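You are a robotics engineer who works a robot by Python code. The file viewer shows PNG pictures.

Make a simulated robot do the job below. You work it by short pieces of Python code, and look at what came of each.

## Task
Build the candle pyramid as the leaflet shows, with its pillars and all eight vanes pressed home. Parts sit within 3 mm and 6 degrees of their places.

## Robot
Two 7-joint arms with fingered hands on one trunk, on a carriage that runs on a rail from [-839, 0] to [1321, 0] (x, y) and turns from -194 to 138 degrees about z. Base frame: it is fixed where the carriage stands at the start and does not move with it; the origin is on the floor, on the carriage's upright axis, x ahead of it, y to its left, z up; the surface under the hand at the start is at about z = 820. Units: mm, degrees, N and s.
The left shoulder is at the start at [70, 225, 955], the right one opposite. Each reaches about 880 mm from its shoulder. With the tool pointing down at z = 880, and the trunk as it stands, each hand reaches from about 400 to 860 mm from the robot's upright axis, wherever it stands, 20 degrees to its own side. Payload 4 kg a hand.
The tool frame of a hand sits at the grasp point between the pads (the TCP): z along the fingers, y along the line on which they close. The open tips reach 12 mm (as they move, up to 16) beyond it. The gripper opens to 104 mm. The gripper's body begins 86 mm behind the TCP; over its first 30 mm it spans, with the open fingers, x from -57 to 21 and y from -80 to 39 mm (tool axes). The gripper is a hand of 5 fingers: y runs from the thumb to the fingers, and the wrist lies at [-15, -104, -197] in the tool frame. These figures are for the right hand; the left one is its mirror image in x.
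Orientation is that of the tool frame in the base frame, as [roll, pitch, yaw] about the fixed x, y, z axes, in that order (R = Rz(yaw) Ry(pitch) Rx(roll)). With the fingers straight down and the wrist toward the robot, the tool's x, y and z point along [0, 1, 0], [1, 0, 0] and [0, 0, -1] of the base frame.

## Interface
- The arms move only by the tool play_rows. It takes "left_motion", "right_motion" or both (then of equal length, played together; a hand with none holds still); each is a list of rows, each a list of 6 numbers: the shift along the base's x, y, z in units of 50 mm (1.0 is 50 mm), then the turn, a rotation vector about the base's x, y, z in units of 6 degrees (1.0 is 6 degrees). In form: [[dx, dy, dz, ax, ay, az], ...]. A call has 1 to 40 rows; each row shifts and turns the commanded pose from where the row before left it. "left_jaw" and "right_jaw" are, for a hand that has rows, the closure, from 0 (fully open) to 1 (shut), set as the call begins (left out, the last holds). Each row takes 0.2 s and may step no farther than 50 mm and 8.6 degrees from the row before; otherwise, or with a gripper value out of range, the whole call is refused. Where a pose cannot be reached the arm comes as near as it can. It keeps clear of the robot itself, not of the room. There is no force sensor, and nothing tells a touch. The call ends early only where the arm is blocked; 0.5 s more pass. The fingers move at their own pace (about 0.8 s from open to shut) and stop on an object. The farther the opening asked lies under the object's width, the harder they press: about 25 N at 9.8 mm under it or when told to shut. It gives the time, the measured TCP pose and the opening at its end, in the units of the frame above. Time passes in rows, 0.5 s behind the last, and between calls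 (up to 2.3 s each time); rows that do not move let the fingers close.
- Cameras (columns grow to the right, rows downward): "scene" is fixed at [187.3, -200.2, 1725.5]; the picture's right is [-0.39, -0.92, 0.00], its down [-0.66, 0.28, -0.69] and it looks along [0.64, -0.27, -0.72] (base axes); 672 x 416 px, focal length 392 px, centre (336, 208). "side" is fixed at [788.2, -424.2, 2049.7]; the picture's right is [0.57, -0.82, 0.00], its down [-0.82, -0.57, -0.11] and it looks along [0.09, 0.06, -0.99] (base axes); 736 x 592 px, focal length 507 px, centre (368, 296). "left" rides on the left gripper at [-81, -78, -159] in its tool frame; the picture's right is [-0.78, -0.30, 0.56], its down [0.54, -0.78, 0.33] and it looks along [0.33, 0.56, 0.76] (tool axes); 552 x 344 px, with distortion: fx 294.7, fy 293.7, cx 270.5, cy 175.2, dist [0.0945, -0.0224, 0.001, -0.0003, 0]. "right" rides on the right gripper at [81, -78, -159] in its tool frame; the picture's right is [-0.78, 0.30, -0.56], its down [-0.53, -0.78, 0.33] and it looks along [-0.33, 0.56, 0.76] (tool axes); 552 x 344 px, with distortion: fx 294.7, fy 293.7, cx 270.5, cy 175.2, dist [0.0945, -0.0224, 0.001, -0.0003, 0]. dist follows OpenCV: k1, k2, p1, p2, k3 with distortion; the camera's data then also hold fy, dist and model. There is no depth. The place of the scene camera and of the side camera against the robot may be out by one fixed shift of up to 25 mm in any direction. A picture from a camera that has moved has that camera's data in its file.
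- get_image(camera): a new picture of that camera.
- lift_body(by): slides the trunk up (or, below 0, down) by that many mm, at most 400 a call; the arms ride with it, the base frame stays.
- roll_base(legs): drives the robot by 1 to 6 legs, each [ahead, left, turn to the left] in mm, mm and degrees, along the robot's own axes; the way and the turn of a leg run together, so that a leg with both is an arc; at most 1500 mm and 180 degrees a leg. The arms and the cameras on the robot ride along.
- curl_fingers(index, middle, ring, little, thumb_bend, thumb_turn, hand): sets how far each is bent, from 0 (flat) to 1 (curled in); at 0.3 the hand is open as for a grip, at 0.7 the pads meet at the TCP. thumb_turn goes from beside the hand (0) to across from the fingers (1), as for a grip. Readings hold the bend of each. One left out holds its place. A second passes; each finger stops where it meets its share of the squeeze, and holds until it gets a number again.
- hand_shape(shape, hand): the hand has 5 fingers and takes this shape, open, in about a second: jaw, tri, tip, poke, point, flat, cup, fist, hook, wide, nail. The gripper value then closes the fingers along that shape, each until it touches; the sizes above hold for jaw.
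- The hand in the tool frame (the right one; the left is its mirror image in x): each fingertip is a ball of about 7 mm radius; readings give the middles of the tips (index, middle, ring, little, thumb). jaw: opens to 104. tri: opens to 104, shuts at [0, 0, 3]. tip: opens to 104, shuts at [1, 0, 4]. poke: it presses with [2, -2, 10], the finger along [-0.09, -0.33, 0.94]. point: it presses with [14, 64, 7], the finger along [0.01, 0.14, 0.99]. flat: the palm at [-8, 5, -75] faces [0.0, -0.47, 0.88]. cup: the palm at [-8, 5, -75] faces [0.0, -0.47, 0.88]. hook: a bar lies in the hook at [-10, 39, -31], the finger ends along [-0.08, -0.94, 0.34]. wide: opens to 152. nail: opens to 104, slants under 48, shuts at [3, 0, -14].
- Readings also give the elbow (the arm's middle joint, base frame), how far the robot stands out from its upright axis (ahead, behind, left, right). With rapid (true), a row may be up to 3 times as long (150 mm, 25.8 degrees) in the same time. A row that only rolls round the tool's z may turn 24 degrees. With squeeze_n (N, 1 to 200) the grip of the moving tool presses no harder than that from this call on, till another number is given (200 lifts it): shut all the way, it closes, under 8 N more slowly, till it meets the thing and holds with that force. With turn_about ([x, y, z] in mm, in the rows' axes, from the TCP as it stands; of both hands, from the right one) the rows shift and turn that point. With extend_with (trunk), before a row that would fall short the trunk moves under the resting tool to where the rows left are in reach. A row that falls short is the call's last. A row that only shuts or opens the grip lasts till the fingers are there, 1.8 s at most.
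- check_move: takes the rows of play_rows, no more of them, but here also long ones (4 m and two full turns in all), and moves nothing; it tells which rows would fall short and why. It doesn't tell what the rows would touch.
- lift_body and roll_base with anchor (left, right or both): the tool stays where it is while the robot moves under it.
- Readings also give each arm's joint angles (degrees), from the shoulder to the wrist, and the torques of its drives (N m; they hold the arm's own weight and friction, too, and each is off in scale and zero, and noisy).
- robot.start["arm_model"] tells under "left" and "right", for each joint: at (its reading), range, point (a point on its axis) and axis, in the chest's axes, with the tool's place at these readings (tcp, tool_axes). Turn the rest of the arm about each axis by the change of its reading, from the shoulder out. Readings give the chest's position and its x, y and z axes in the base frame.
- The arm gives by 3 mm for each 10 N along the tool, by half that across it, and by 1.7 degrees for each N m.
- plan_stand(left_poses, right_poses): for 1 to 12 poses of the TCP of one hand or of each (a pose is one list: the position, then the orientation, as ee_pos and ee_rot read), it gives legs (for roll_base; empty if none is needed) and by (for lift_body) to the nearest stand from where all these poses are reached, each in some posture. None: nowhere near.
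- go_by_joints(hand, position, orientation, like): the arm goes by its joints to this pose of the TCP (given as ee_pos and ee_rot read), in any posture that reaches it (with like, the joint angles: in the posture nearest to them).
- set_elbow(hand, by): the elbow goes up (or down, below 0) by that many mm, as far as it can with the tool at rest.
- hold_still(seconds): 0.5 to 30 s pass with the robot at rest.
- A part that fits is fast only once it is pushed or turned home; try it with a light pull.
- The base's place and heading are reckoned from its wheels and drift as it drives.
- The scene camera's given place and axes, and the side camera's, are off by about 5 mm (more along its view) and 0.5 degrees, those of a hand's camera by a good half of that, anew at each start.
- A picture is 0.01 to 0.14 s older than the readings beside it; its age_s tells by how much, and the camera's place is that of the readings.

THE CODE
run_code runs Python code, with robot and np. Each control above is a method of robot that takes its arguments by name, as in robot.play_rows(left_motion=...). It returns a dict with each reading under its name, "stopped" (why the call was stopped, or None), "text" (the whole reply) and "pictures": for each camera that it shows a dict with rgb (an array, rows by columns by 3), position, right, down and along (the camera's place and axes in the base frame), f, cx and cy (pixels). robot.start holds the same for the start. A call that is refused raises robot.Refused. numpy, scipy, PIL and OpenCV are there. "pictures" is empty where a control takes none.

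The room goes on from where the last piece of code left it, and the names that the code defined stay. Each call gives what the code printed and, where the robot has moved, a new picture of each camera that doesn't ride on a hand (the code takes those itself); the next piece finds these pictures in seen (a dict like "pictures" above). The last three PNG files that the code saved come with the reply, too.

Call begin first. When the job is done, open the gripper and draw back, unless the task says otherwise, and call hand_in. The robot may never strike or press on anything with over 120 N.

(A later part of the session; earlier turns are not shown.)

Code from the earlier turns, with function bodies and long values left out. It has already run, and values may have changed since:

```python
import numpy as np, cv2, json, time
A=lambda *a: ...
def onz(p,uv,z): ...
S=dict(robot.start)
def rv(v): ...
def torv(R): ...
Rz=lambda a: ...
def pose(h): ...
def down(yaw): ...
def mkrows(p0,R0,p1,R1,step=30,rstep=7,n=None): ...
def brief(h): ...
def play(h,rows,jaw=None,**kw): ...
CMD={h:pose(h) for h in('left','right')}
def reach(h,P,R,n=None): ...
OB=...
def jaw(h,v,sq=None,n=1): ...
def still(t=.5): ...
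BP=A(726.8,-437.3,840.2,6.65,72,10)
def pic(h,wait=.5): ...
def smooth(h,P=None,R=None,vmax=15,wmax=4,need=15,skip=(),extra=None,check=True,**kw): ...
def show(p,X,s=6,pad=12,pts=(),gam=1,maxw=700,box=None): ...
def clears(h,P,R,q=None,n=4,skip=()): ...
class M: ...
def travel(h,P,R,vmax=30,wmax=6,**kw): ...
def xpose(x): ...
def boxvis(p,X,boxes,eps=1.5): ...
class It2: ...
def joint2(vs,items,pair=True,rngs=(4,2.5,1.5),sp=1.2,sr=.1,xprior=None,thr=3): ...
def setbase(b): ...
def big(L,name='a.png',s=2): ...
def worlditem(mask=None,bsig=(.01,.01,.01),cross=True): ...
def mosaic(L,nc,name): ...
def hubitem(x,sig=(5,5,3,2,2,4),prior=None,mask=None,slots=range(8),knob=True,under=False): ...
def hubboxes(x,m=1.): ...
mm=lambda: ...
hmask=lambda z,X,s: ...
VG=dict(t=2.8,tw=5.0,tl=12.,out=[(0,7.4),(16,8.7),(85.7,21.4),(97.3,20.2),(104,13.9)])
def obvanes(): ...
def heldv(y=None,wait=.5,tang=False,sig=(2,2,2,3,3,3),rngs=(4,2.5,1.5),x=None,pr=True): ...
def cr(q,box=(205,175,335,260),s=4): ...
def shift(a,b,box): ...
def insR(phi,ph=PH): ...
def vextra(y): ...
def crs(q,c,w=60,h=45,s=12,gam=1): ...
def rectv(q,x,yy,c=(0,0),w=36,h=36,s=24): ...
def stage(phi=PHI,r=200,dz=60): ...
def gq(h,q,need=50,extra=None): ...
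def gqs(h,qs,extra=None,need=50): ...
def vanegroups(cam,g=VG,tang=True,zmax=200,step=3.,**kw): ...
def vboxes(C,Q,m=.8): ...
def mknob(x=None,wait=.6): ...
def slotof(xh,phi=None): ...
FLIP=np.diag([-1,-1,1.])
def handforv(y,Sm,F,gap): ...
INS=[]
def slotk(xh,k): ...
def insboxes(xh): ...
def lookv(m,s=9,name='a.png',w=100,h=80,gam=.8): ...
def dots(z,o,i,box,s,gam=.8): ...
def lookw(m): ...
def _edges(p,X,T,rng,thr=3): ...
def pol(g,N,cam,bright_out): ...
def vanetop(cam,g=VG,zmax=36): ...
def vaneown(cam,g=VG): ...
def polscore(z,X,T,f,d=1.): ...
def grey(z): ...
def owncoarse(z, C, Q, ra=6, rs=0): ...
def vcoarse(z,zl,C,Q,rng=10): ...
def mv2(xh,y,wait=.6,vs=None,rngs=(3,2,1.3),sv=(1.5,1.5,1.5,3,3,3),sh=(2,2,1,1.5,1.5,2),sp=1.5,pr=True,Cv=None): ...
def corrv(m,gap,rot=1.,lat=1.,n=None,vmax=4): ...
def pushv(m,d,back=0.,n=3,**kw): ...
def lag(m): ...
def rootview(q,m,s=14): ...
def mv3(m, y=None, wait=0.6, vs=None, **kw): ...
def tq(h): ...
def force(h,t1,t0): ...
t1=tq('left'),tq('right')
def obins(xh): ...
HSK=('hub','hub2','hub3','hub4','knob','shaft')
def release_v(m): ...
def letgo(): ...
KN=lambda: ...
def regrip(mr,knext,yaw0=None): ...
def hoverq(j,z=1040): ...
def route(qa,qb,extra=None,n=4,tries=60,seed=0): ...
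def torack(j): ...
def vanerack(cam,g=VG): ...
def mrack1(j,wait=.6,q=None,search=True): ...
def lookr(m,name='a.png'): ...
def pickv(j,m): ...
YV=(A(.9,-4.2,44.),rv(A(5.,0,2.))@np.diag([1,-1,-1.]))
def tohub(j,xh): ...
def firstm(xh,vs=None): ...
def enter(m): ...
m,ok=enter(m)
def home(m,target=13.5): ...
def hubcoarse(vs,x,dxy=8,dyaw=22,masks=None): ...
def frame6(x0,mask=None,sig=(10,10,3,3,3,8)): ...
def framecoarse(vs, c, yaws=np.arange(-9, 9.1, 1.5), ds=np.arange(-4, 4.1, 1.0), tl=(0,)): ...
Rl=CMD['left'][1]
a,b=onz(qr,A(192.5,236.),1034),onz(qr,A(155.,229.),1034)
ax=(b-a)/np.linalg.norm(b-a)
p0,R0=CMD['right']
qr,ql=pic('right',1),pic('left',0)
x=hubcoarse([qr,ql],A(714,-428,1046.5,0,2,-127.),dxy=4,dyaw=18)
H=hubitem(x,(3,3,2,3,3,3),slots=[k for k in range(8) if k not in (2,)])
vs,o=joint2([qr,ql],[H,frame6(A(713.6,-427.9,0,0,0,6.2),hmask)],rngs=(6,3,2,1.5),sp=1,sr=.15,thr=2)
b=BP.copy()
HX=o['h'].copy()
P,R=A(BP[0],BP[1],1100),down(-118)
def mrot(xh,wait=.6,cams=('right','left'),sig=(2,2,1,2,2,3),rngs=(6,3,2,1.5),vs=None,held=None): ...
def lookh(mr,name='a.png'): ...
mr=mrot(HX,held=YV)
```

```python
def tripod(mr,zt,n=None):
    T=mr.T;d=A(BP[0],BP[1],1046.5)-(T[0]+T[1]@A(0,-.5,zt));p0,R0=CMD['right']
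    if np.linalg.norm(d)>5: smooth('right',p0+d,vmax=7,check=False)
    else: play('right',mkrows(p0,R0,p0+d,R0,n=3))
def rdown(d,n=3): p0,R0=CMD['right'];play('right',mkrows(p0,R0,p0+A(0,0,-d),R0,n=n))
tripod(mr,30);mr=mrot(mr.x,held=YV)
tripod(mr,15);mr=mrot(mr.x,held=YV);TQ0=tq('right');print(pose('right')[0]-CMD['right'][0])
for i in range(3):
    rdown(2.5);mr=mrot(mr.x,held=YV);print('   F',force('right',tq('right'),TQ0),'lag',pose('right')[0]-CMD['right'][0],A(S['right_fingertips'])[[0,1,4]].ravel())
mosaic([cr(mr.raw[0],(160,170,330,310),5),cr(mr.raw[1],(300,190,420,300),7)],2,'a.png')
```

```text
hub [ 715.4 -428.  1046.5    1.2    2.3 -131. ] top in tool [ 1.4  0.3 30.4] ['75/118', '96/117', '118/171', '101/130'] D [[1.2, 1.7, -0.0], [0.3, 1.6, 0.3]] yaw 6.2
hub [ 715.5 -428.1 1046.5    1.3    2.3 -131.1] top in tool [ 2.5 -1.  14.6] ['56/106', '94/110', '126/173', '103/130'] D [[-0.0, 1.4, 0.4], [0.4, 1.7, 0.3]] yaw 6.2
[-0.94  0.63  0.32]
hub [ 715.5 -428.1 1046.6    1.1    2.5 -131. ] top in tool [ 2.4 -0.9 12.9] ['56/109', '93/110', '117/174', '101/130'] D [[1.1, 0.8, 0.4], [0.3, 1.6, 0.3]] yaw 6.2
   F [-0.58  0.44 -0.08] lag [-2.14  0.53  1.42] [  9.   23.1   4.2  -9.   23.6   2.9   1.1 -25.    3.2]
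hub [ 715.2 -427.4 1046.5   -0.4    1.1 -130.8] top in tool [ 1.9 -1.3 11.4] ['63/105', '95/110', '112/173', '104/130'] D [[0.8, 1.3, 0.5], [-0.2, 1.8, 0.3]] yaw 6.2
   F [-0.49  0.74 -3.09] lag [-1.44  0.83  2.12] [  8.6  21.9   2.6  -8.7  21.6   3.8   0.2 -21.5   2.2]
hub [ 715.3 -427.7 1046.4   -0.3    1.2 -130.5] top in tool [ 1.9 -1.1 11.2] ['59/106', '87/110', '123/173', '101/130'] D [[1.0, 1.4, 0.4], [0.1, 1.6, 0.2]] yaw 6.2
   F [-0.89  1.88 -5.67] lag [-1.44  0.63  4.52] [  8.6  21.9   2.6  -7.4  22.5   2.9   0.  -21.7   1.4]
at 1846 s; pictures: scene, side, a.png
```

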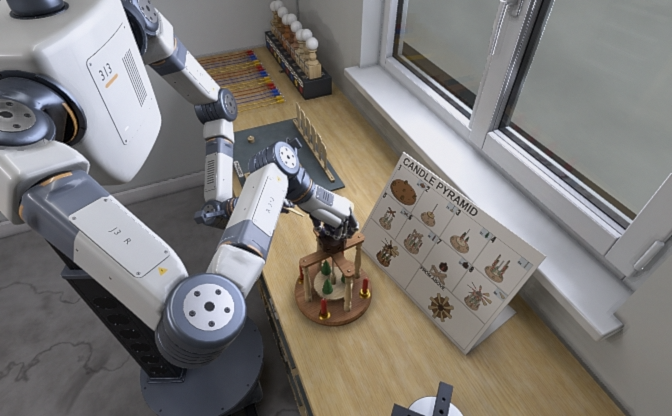

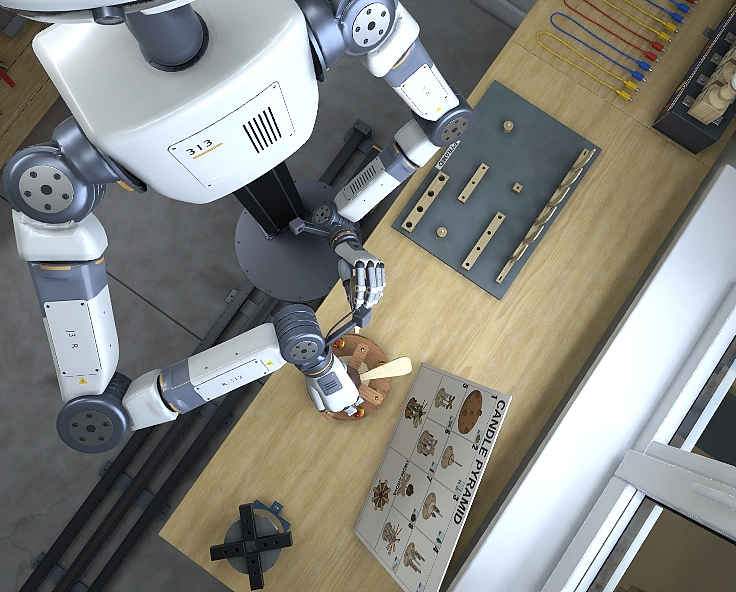

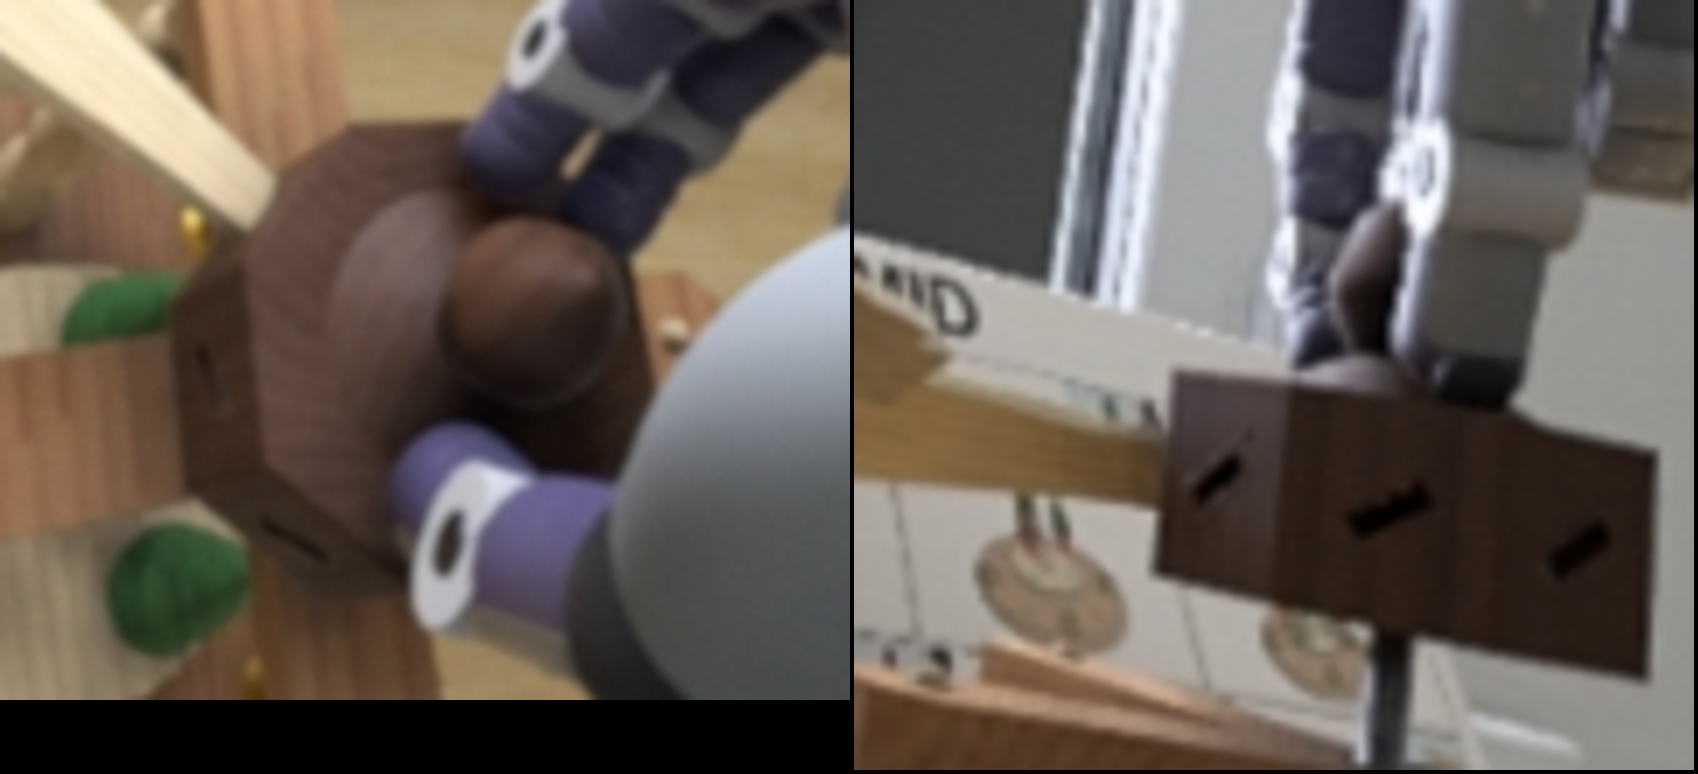

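```python
PHI=39.
def rturn(mr,k,held=None):
    a=(PHI-(mr.x[5]+45*k)+180)%360-180;print('turn',a);assert abs(a)<62
    p0,R0=CMD['right'];c=mr.T[1]@A(mr.k[0],mr.k[1],0)*.5
    smooth('right',p0+c-Rz(a)@c,Rz(a)@R0,wmax=4,check=False)
    x=mr.x.copy();x[5]+=a;x[3:5]=(Rz(a)@A(x[3],x[4],0))[:2]
    mr=mrot(x,sig=(2,2,1,3,3,4),rngs=(7,4,2,1.5),held=held);print('slot az %.1f'%(mr.x[5]+45*k),brief('right'));obins(mr.x);return mr
def rstate(): print('   F',force('right',tq('right'),TQ0).round(1),'lag',(pose('right')[0]-CMD['right'][0]).round(1),A(S['right_fingertips'])[[0,1,4]].ravel())
mr=rturn(mr,3,YV);rstate();t1=tq('right')
rdown(3);mr=mrot(mr.x,held=YV);rstate();print(force('right',tq('right'),t1))
mr=mrot(mr.x,wait=2,held=YV);rstate()
mosaic([cr(mr.raw[0],(160,170,330,310),5),cr(mr.raw[1],(300,190,420,300),7)],2,'a.png')
```

```text
turn 34.526711575736954
right pos [ 713.5 -428.8 1057.7] rot [179.9  -0.2   6.3] gap 33.7 q [ 65.  44. -89. 117.  36. -60.  56.] err [-0.45  0.44  4.72]
Traceback (most recent call last):
  File "code299", line 9, in <module>
    mr=rturn(mr,3,YV);rstate();t1=tq('right')
  File "code299", line 5, in rturn
    smooth('right',p0+c-Rz(a)@c,Rz(a)@R0,wmax=4,check=False)
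    ~~~~~~^^^^^^^^^^^^^^^^^^^^^^^^^^^^^^^^^^^^^^^^^^^^^^^^^^
  File "code40", line 13, in smooth
    if r['stopped'] or np.linalg.norm(e)>4.5: print(brief(h),'err',e);raise RuntimeError('off '+str(r['stopped']))
                                                                      ^^^^^^^^^^^^^^^^^^^^^^^^^^^^^^^^^^^^^^^^^^^^
RuntimeError: off None
at 1849 s; pictures: scene, side
```

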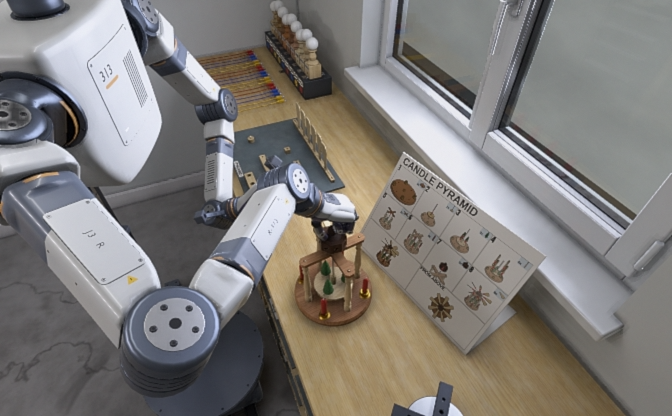

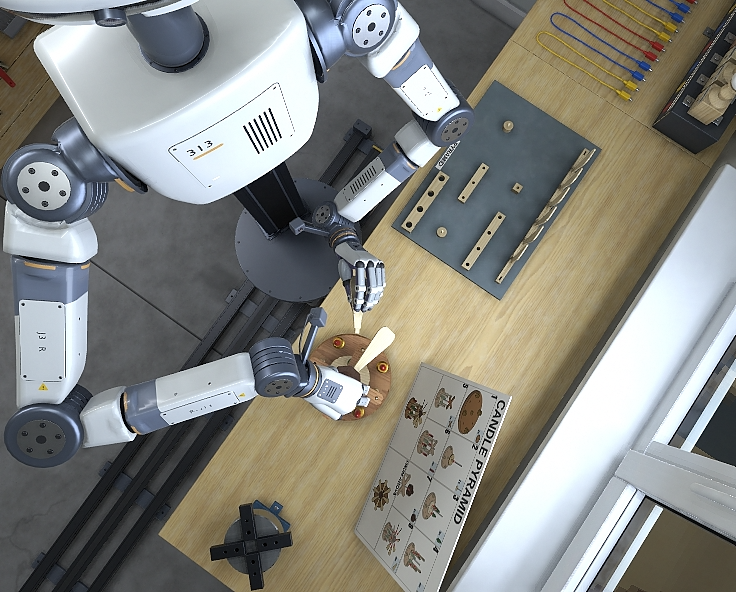

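```python
def glide(h,P,R,n):
    p0,R0=CMD[h];d=P-p0;w=torv(R@R0.T);s=(1-np.cos(np.linspace(0,np.pi,n+1)))/2
    r=play(h,[list(np.r_[d*k/50,w*k/6]) for k in np.diff(s)]);assert not r['stopped']
def rturn(mr,k,held=None):
    a=(PHI-(mr.x[5]+45*k)+180)%360-180;print('turn',a);assert abs(a)<62
    p0,R0=CMD['right'];c=mr.T[1]@A(mr.k[0],mr.k[1],0)*.5
    glide('right',p0+c-Rz(a)@c,Rz(a)@R0,max(3,int(abs(a)/2.5)))
    x=mr.x.copy();x[5]+=a;x[3:5]=(Rz(a)@A(x[3],x[4],0))[:2]
    mr=mrot(x,sig=(2,2,1,3,3,4),rngs=(7,4,2,1.5),held=held);print('slot az %.1f'%(mr.x[5]+45*k),brief('right'));obins(mr.x);return mr
x=mr.x.copy();x[5]+=34.5;x[3:5]=0
mr=mrot(x,sig=(2,2,1,3,3,4),rngs=(7,4,2,1.5),held=YV);obins(mr.x);rstate();t1=tq('right')
rdown(2.5);mr=mrot(mr.x,held=YV);rstate();print(force('right',tq('right'),t1))
mr=mrot(mr.x,wait=2,held=YV);rstate()
mosaic([cr(mr.raw[0],(160,170,330,310),5),cr(mr.raw[1],(300,190,420,300),7)],2,'a.png')
```

```text
hub [ 715.1 -426.8 1046.5   -0.4    0.9  -97.4] top in tool [ 2.  -0.9 10.7] ['62/106', '83/114', '134/211', '99/131'] D [[-0.4, 1.2, -0.2], [0.9, 3.1, 0.5]] yaw 6.3
   F [-1.9  1.1 -4.5] lag [-0.6  0.5  4.7] [  9.1  23.1   3.2  -7.9  22.4   3.    0.  -21.7   1.4]
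hub [ 715.2 -427.  1046.6   -0.7    1.   -97.5] top in tool [ 2.1 -1.1 10.4] ['62/106', '91/113', '117/211', '98/132'] D [[-0.4, 1.4, -0.6], [-0.3, 3.0, 0.6]] yaw 6.3
   F [-1.5  0.8 -9.8] lag [-0.6  0.1  7.1] [  9.1  23.1   3.2  -7.9  22.4   3.    0.  -21.7   1.4]
[ 0.34 -0.34 -5.29]
hub [ 715.1 -427.  1046.5   -0.7    0.8  -97.6] top in tool [ 2.  -1.1 10.4] ['59/106', '88/113', '120/211', '99/130'] D [[-0.4, 1.3, -0.7], [-0.3, 2.9, 0.6]] yaw 6.3
   F [-1.5  0.8 -9.7] lag [-0.6  0.1  7.1] [  9.1  23.1   3.2  -7.9  22.4   3.    0.  -21.7   1.4]
at 1853 s; pictures: scene, side, a.png
```

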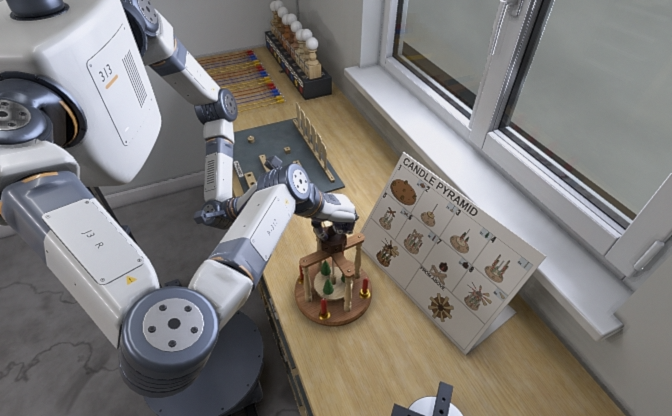

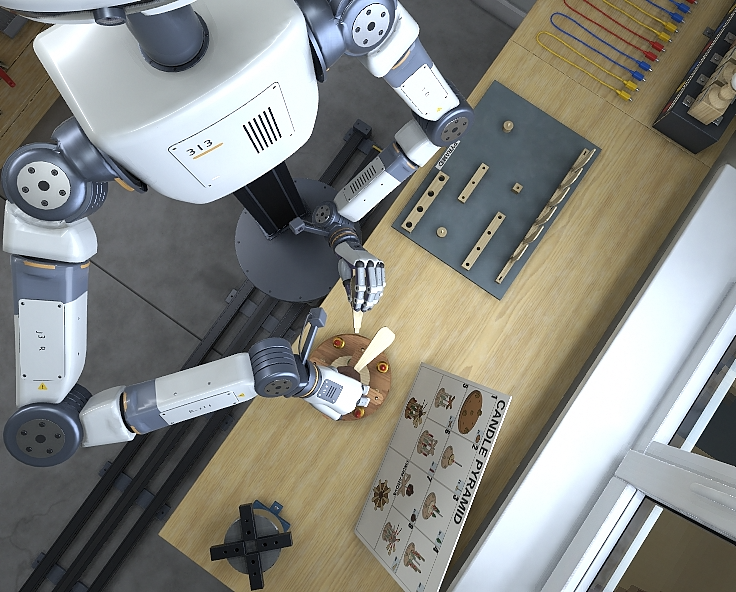

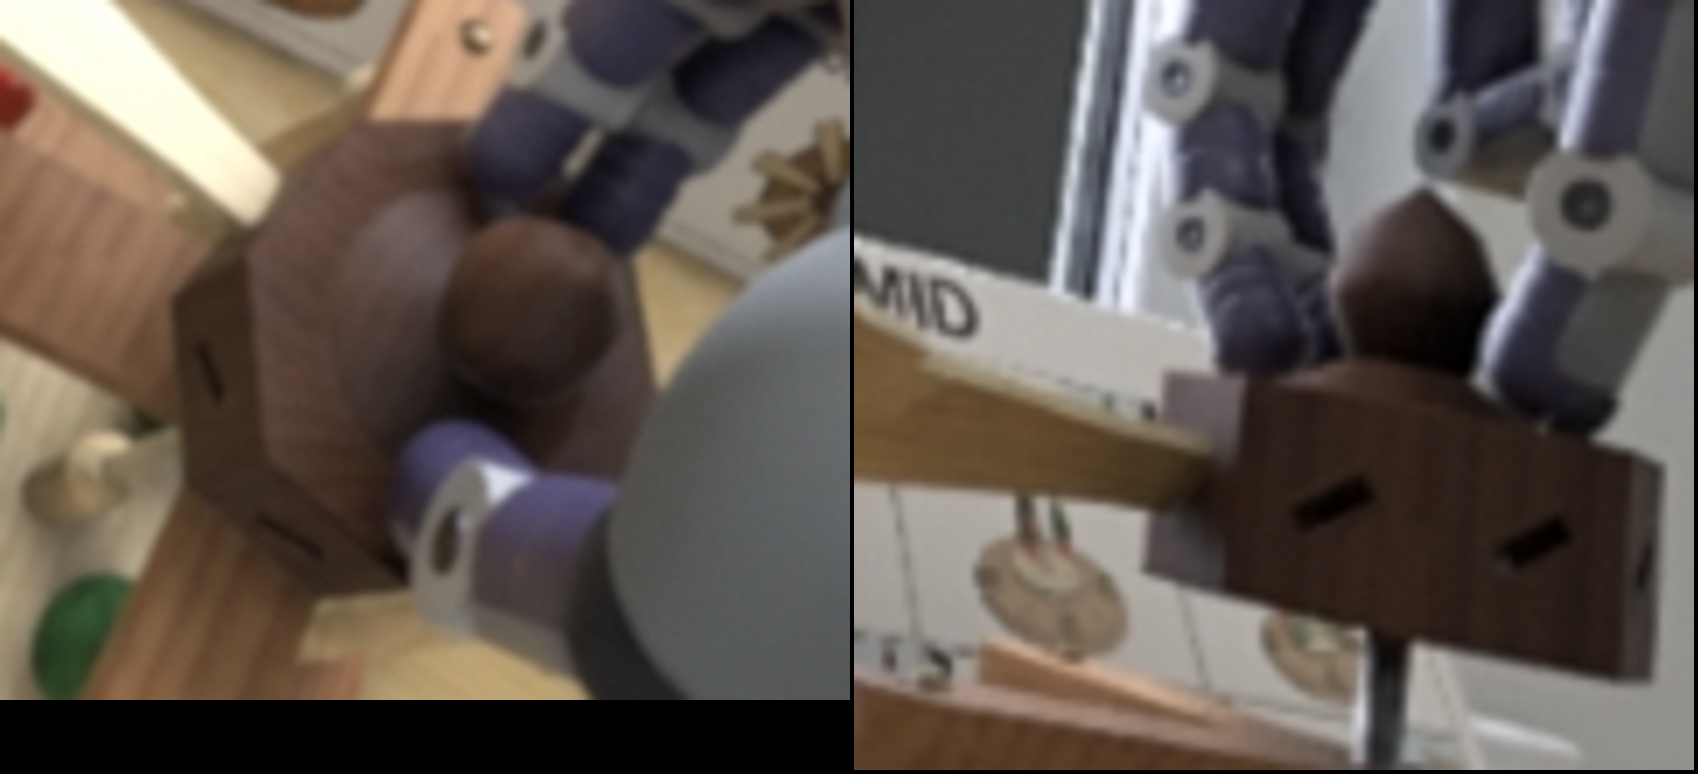

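```python
def inhand(z,y,ra=9.6,rs=4.5):
    T=z['T'];C,Q,o1=owncoarse(z,T[0]+T[1]@y[0],T[1]@y[1],ra,rs);print('own search',o1)
    tl=A(0,0,-VG['tl']);tip0=C+Q@tl;v=tip0-z['position'];v/=np.linalg.norm(v);Q0_=Q
    def vpose(x): Q=Q0_@rv(x[3:6]);return tip0+x[:3]-Q@tl,Q
    def pr(x):
        C,Q=vpose(x);c=T[1].T@(C-T[0]);q=T[1].T@Q;p=c+q[:,2]*((3-c[2])/q[2,2])
        return np.r_[x[:3]/3,x[3:5]/4,x[5]/1.5,(p[1]+.6)/.4]
    V=It2('v',np.zeros(6),local=lambda x,z:vaneown(vpose(x)[1].T@(z['position']-vpose(x)[0])),pose=vpose,prior=pr,gate=.3,sig=.25);V.occ=[]
    vs,o=joint2([z],[V],pair=False,sp=.001,sr=.0001,rngs=(3,2,1.5),thr=2);C,Q=vpose(o['v']);y=(T[1].T@(C-T[0]),T[1].T@Q)
    print('in hand',y[0].round(1),torv(y[1]@np.diag([1,-1,-1.])).round(1),o['inl']);return y,dots(vs[0],o,0,(200,170,340,265),7)
y2,im=inhand(mr.raw[1],YV);mosaic([im],1,'a.png')
```

```text
own search [30.97 -1.2   3.6   2.25  1.5 ]
in hand [-0.7 -2.9 41.7] [ 3.3 -3.5  1.2] {'l0v': '49/57'}
at 1853 s; pictures: a.png
```

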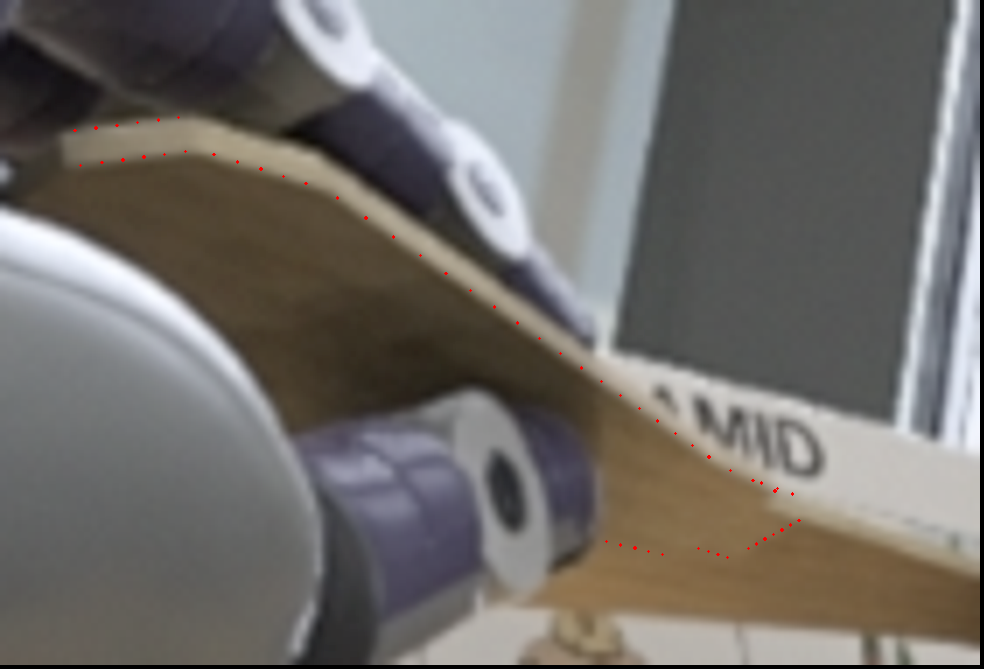

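```python
def frs(n):
    d=n.o['inl'];f=lambda k:(lambda a:int(a[0])/max(1,int(a[1])))(d.get(k,'0/1').split('/'));return [f(k) for k in('r0h','l1h','r0v','l1v')]
def rep(n): print('%.1f e'%S['time'],n.e,'rot',n.w.round(1),'| hub',n.x.round(1),'y',n.y[0].round(1),torv(n.y[1]@np.diag([1,-1,-1.])).round(1),list(n.o['inl'].values()))
def mv3(m,y=None,wait=.6,vs=None,**kw):
    global LASTM
    n=mv2(m.x,m.y if y is None else y,wait,vs=vs,rngs=(5,3,2,1.3),pr=False,**kw);f=frs(n);LASTM=n
    if min(f[:2])<.38: rep(n);raise RuntimeError('hub lost')
    if f[2]<.75 or f[3]<.7:
        C,Q,o1=owncoarse(n.vs[1],n.C,n.Q,4.2,1.5);C,o2=vcoarse(n.vs[0],n.vs[1],C,Q,6);raw=n.raw;n=mv2(n.x,None,vs=n.vs,Cv=(C,Q),rngs=(4,2.5,1.5),pr=False,**kw);n.raw=raw;print('  searched',o1,o2)
        f=frs(n);LASTM=n
        if f[2]<.6 or f[3]<.6: rep(n);raise RuntimeError('vane lost')
    rep(n);return n
def firstm(xh,y=None,vs=None):
    y=YV if y is None else y
    if vs is None: still(.6);vs=[pic(c,0) for c in('right','left')]
    T=vs[1]['T'];C,Q=T[0]+T[1]@y[0],T[1]@y[1]
    C,Q,o1=owncoarse(vs[1],C,Q,4.8,3)
    H=hubitem(xh,(2,2,1,2,2,3),slots=[k for k in range(8) if k not in INS],mask=lambda z,X,s:boxvis(z,X,vboxes(C,Q,2.5)+insboxes(s['h']),.1));H.occ=[]
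    v2,o=joint2(vs,[H],rngs=(6,3,2,1.5),sp=1.5,sr=.15,thr=2);T2=v2[1]['T'];W=T2[1]@T[1].T;C,Q=T2[0]+W@(C-T[0]),W@Q
    C,o2=vcoarse(v2[0],v2[1],C,Q,8);print('search',o1,o2)
    n=mv2(o['h'],None,vs=v2,Cv=(C,Q),rngs=(4,2.5,1.5),pr=False);n.raw=vs;rep(n);f=frs(n)
    if min(f[:2])<.38 or min(f[2:])<.7: raise RuntimeError('poor fit')
    return n
def nearslot(xh,y):
    Sm,F,k=slotof(xh);assert k not in INS;ex=vextra(y)
    P,R=handforv(y,Sm,F,70);travel('left',P,R,need=15,extra=ex,vmax=25)
    P,R=handforv(y,Sm,F,18);print('final clearances',clears('left',handforv(y,Sm,F,-10)[0],R,n=3));smooth('left',P,R,extra=ex,need=5,vmax=12,skip=HSK)
    return firstm(xh,y)
m=nearslot(mr.x,y2);m,ok=enter(m);print(ok);lookv(m)
```

```text
left pos [ 836.4 -333.9 1030.6] rot [ 87.8  36.2 -49.1] gap 0.2 q [ 15.  20. -94.  86.  75.  99. -24.] (np.float64(69.7), 'w2_4')
final clearances [(5.7, 'xa'), (12.8, 'PP0'), (16.6, 'P0')]
search [32.93 -1.2  -0.    0.75 -1.5 ] [36.63  1.5  -1.  ]
1857.7 e [-1.13  1.73 17.48] rot [-0.4 -0.1 -7.7] | hub [ 716.1 -428.3 1046.7   -0.5    0.8  -96.8] y [ 0.3 -2.9 41.5] [ 3.1 -2.9  8.6] ['64/105', '91/122', '52/55', '44/57']
1860.2 e [1.07 1.45 6.47] rot [2.5 1.  8.5] | hub [ 715.4 -428.4 1046.2   -0.7    0.9  -97.1] y [-0.3 -1.2 42.8] [ 0.9 -2.3  0.2] ['59/103', '90/112', '55/56', '48/57']
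1861.9 e [1.17 0.18 2.73] rot [ 0.1 -0.9  2.6] | hub [ 715.8 -428.8 1046.4   -0.5    0.9  -96.8] y [-1.4 -1.1 43. ] [ 1.1 -3.2  2.1] ['58/96', '77/103', '52/55', '51/57']
1863.6 e [ 0.38 -0.17 -1.86] rot [-2.   0.4  1.8] | hub [ 715.2 -429.7 1046.6   -0.8    2.4  -96.5] y [-0.6 -1.3 43.8] [ 1.8 -2.5  2.1] ['55/88', '82/100', '45/49', '46/50']
    lagL [-1.1   0.45  0.87] lagR [ 4.73  6.32 -0.92] hub [ 715.16 -429.67]
False
at 1864 s; pictures: scene, side, a.png
```

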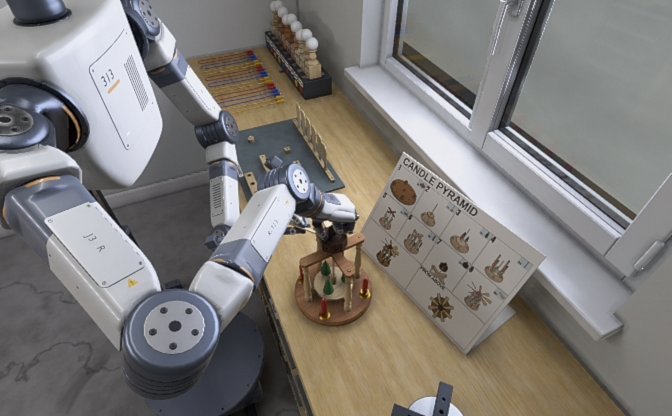

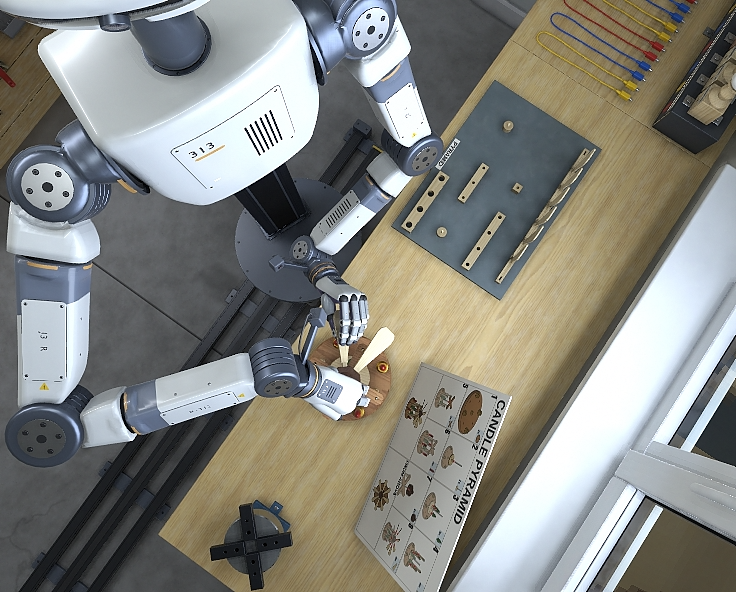

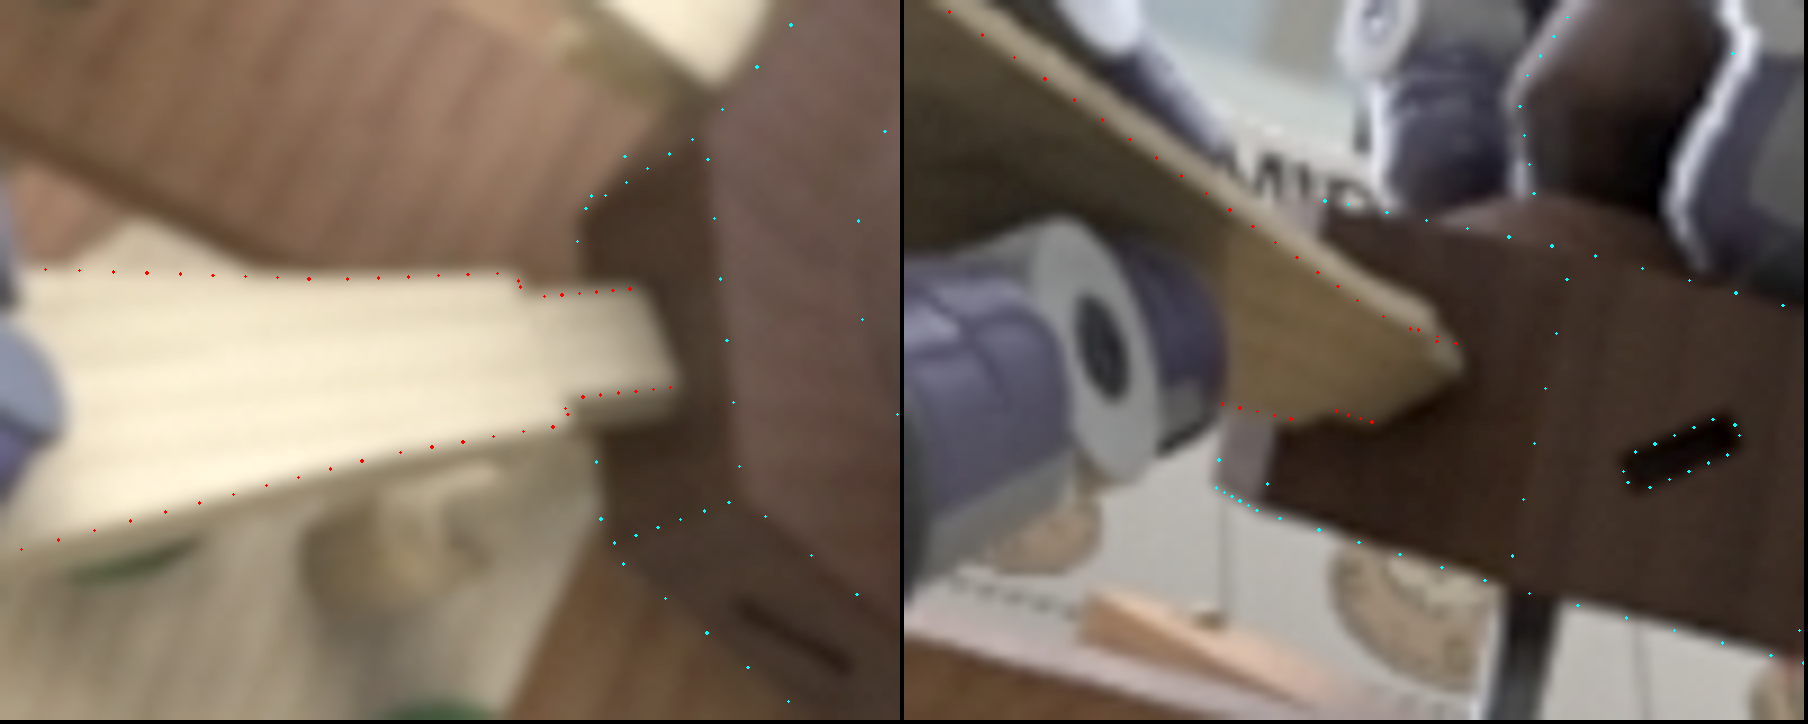

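```python
def mv2(xh,y,wait=.6,vs=None,rngs=(3,2,1.3),sv=(1.5,1.5,1.5,3,3,3),sh=(2,2,1,1.5,1.5,2),sp=1.5,pr=True,Cv=None):
    if vs is None: still(wait);vs=[pic(c,0) for c in('right','left')]
    T=vs[1]['T'];C0,Q0_=(T[0]+T[1]@y[0],T[1]@y[1]) if Cv is None else Cv;tl=A(0,0,-VG['tl']);tip0=C0+Q0_@tl
    def vpose(x): Q=Q0_@rv(x[3:6]);return tip0+Q0_@x[:3]-Q@tl,Q
    def vloc(x,z): C,Q=vpose(x);return (vaneown if z['cam']=='left' else vanetop)(Q.T@(z['position']-C))
    hb=lambda s,m:hubboxes(s['h'],m)[:4];r0=torv(T[1].T@Q0_@np.diag([1,-1,-1.]))[2]
    V=It2('v',np.zeros(6),local=vloc,pose=vpose,prior=lambda x:np.r_[x/A(sv),(r0-x[5]-1.5)/.5],mask=lambda z,X,s:boxvis(z,X,hb(s,.5)+insboxes(s['h']),.1),gate=.3,sig=.25);V.occ=[]
    H=hubitem(xh,sh,mask=lambda z,X,s:boxvis(z,X,vboxes(*vpose(s['v']),1.3)+insboxes(s['h']),.1));H.occ=[]
    vs2,o=joint2(vs,[H,V],rngs=rngs,sp=sp,sr=.15,thr=2)
    m=M();m.raw=vs;m.vs=vs2;m.o=o;m.x=o['h'];m.C,m.Q=vpose(o['v']);m.T=vs2[1]['T'];m.y=(m.T[1].T@(m.C-m.T[0]),m.T[1].T@m.Q)
    m.S,m.F,m.k=slotof(m.x);m.e=m.F.T@(m.C+m.Q@tl-m.S);m.w=m.F.T@torv(m.Q@(m.F@FLIP).T)
    if pr: rep(m)
    return m
m=mv3(m,vs=m.raw)
m.w[:2]*=.5
corrv(m,m.e[2]-1.5,rot=1,lat=0,n=3);m=mv3(m);print('   ',lag(m));lookv(m)
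```

```text
1863.6 e [ 0.37 -0.18 -1.88] rot [-2.   0.5  2. ] | hub [ 715.  -430.1 1046.6   -0.9    2.4  -96.5] y [-0.5 -1.3 43.9] [ 1.8 -2.5  1.9] ['54/88', '82/100', '45/49', '45/50']
1865.4 e [ 0.37  0.   -3.75] rot [ 0.6 -1.1  0.4] | hub [ 714.3 -429.6 1046.5   -0.4    1.3  -96.6] y [-1.3 -0.6 43.8] [ 1.3 -3.2  1.8] ['57/86', '76/98', '41/45', '39/47']
    lagL [-0.01 -0.05  0.97] lagR [ 4.76  6.19 -0.78] hub [ 714.34 -429.59]
at 1865 s; pictures: scene, side, a.png
```

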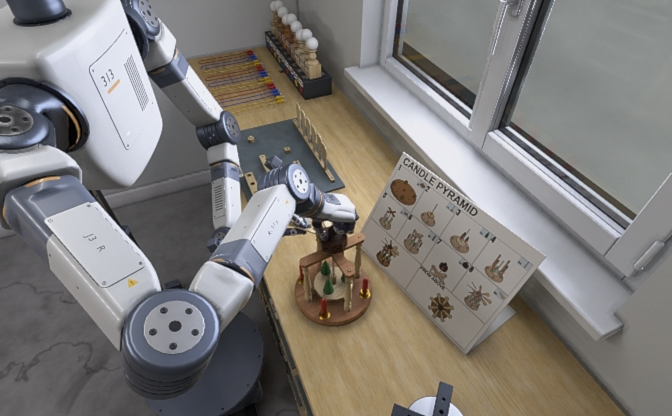

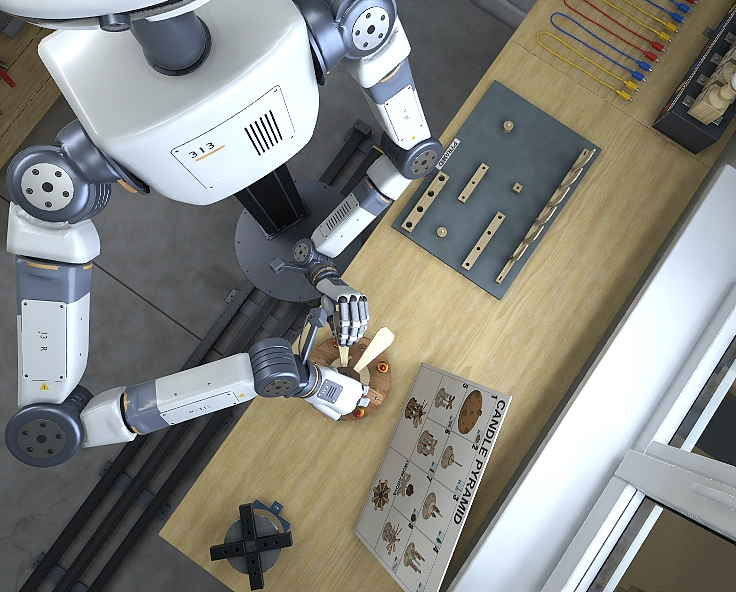

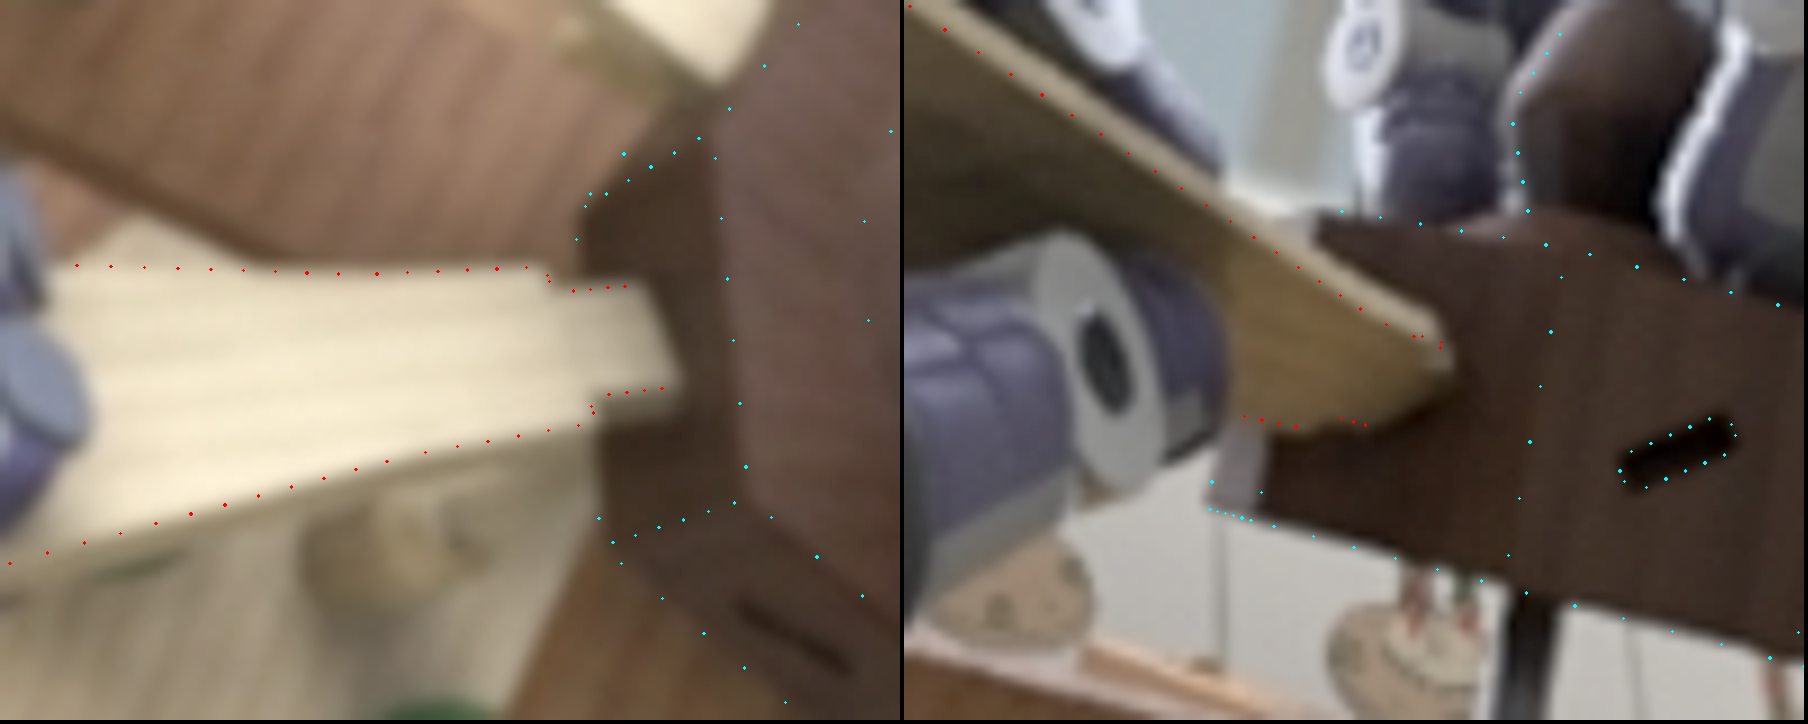

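```python
def home(m,target=13.,extra=3.):
    corrv(m,-7.5,rot=.5,lat=0,n=3);m=mv3(m)
    if m.e[2]>-5.5: print('does not slide in',lag(m));return m,False
    rdown(extra);jaw('left',1,sq=25,n=2);m=mv3(m);t0=tq('left'),tq('right');x0=m.x.copy()
    if m.e[2]>-5: print('came out');return m,False
    pushv(m,m.e[2]+10.3+1,n=3);m=mv3(m);F=lambda:(m.F.T@force('left',tq('left'),t0[0]),m.F.T@force('right',tq('right'),t0[1]));print('    F',*F())
    dl=dr=0
    for d,b in ((3.5,1.2),(3,1.2),(2,.8),(2,.8),(1.5,.6)):
        pushv(m,d,b,n=4);dl+=d;dr+=b
        try: m=mv3(m,wait=.7)
        except RuntimeError: pushv(m,-dl,-dr,n=4);raise
        f=F();print('    F',*f,lag(m))
        if np.linalg.norm(m.x[:2]-x0[:2])>5.5 or abs(m.x[5]-x0[5])>6: print('hub gives way');pushv(m,-dl,-dr,n=4);return m,False
        if -f[0][2]>target: break
    r1=m.raw[0]
    pushv(m,-dl+.5,-dr,n=4);m=mv3(m);print('    F',*F());r2=m.raw[0]
    pushv(m,-4.8,-1,n=3);m=mv3(m);f=F();print('    pull F',*f,lag(m));r3=m.raw[0];ok=m.e[2]<-9.3 and f[0][2]>2
    pushv(m,3.2,1,n=3);rdown(-extra)
    mosaic([rootview(r,m) for r in (r1,r2,r3)],3,'b.png');return m,ok
m,ok=home(m);print(ok)
```

```text
1866.8 e [ 0.53 -0.02 -6.91] rot [ 0.1 -0.8  0.1] | hub [ 714.3 -430.1 1046.3   -0.4    1.4  -96.5] y [-1.4 -0.5 43.7] [ 1.2 -3.2  1.9] ['56/86', '80/96', '36/40', '38/45']
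1869.0 e [ 0.53 -0.06 -7.23] rot [-0.3 -0.2  0.3] | hub [ 714.8 -430.1 1046.2   -0.6    1.6  -96.3] y [-1.  -0.4 44.2] [ 1.2 -2.6  1.8] ['51/86', '81/96', '33/39', '39/45']
1870.5 e [  0.18  -0.31 -10.9 ] rot [-0.4 -0.5  0.7] | hub [ 714.  -429.9 1046.3   -0.6    1.4  -95.8] y [-0.8 -0.6 44.5] [ 1.2 -2.4  1.3] ['51/86', '72/93', '28/31', '41/42']
    F [-0.23 -0.61 -1.62] [0.86 0.12 1.18]
1872.3 e [  0.13  -0.3  -10.84] rot [-0.2 -0.4  0.6] | hub [ 712.6 -430.7 1046.1   -0.5    1.6  -96. ] y [-1.1 -0.8 43.6] [ 1.1 -2.5  1.2] ['52/86', '71/93', '30/32', '42/43']
    F [ 0.31  1.31 -5.66] [0.06 0.75 3.21] lagL [-0.96 -0.69  2.72] lagR [ 5.14  7.35 -2.36] hub [ 712.59 -430.7 ]
1873.8 e [  0.24  -0.22 -10.12] rot [0.  0.2 0.5] | hub [ 711.7 -431.3 1046.5   -0.5    1.5  -97.1] y [-1.3 -1.  43.2] [ 1.5 -2.7  1.4] ['60/99', '78/94', '32/33', '39/43']
    F [ 0.23  1.57 -7.38] [1.48 0.7  3.32] lagL [-1.02 -0.92  4.95] lagR [ 5.53  8.15 -2.86] hub [ 711.66 -431.29]
1875.8 e [  0.18  -0.11 -10.78] rot [-0.2 -0.1  0.8] | hub [ 711.  -431.8 1046.1    0.2    0.2  -97.1] y [-2.4 -0.3 41.9] [ 3.1 -2.3  1.4] ['55/93', '71/94', '28/29', '36/43']
    F [ 1.41  1.87 -9.88] [1.82 0.5  3.52] lagL [-1.29 -0.71  5.24] lagR [ 5.65  7.67 -1.81] hub [ 710.95 -431.79]
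1877.5 e [  0.21  -0.05 -10.12] rot [-0.1 -0.1  0.4] | hub [ 710.2 -431.8 1046.6    0.2    0.5  -97.6] y [-1.3 -0.  41.9] [ 3.2 -2.7  1.8] ['59/92', '73/96', '29/32', '39/43']
    F [  0.12   1.55 -11.7 ] [3.49 0.56 4.49] lagL [-0.29 -1.02  6.2 ] lagR [ 6.44  7.58 -1.76] hub [ 710.19 -431.83]
1879.2 e [  0.26  -0.17 -10.22] rot [-0.1  0.4  0.5] | hub [ 709.8 -432.3 1046.6    0.2    0.4  -97.4] y [-1.1 -0.1 41.8] [ 3.  -2.   1.8] ['49/90', '67/95', '29/33', '37/43']
    F [  0.14   0.65 -12.7 ] [1.68 0.93 4.21] lagL [-0.1  -0.43  7.08] lagR [ 6.5   7.55 -2.42] hub [ 709.78 -432.31]
hub gives way
False
at 1880 s; pictures: scene, side
```

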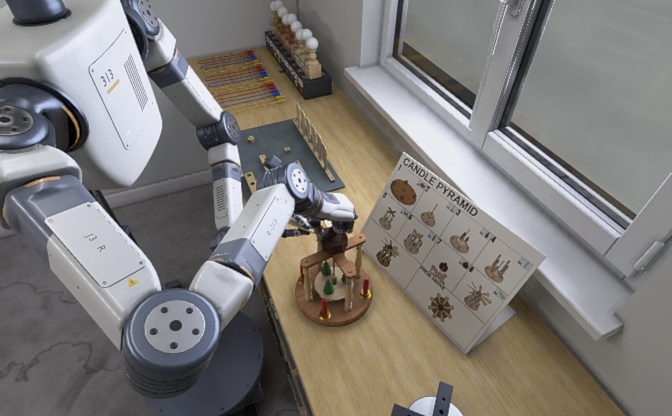

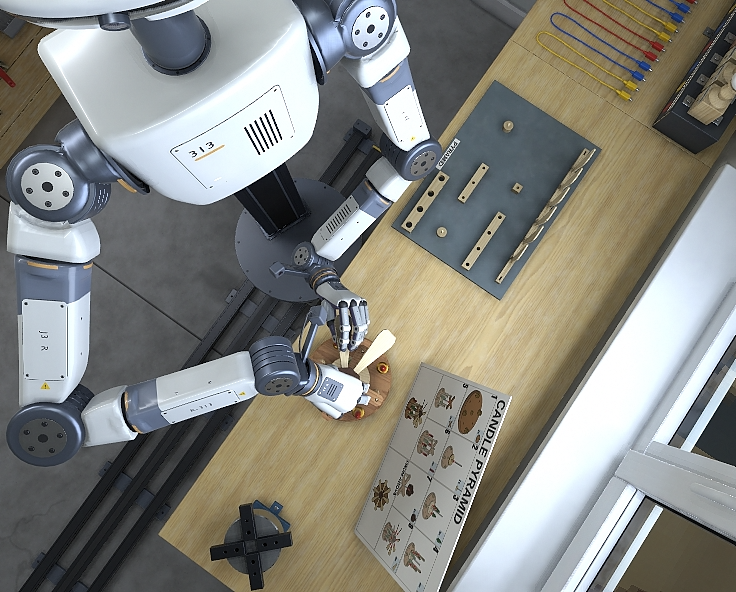

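```python
x=m.x.copy();x[:2]=A(714.5,-429.5);m.x=x
m=mv3(m);print(lag(m));print(A(S['right_fingertips'])[[0,1,4]].ravel())
H=hubitem(m.x,(3,3,2,3,3,3),slots=[k for k in range(8) if k not in (2,3)],mask=lambda z,X,s:boxvis(z,X,insboxes(s['h'])+vboxes(m.C,m.Q,2),.1));H.occ=[]
vs,o=joint2(m.raw,[H,frame6(A(BP[0]-1,BP[1]-1,0,0,0,BP[3]),lambda z,X,s:hmask(z,X,s)&boxvis(z,X,insboxes(s['h'])+vboxes(m.C,m.Q,2),.1))],rngs=(7,4,2,1.5),sp=1,sr=.15,thr=2);print(o['h'],o['w'],o['inl'],o['D'])
C,Q=xpose(o['h']);T=vs[0]['T'];print('hub top in right tool',T[1].T@(C-T[0]))
mosaic([dots(vs[0],o,0,(40,170,330,344),4),dots(vs[1],o,1,(200,170,470,344),4)],1,'b.png');lookv(m)
```

```text
searched [30.53 -2.4  -2.4   1.5  -1.5 ] [27.18  2.5  -2.  ]
1881.1 e [  0.34  -0.19 -10.16] rot [0.3 0.2 0.5] | hub [ 712.2 -430.2 1047.1   -0.4    0.8  -99.5] y [-1.4 -1.7 43.7] [ 3.6 -4.6  1.7] ['53/92', '81/97', '32/33', '36/43']
lagL [-0.58  1.39 -0.93] lagR [5.93 7.76 1.71] hub [ 712.17 -430.21]
[  8.7  20.7   4.   -7.7  21.3   3.3   1.  -23.9   2.9]
[ 711.56 -429.22 1046.9    -0.39    0.88  -99.26] [ 711.72 -429.79    0.63    0.11   -0.16    6.32] {'r0h': '49/90', 'l1h': '80/97', 'r0w': '80/123', 'l1w': '76/122'} [[ 0.06 -0.72  0.16  0.02 -0.08 -0.  ]
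 [ 0.02  0.63 -0.18 -0.02  0.08 -0.01]]
hub top in right tool [-3.91 -0.81 10.37]
at 1881 s; pictures: scene, side, b.png, a.png
```

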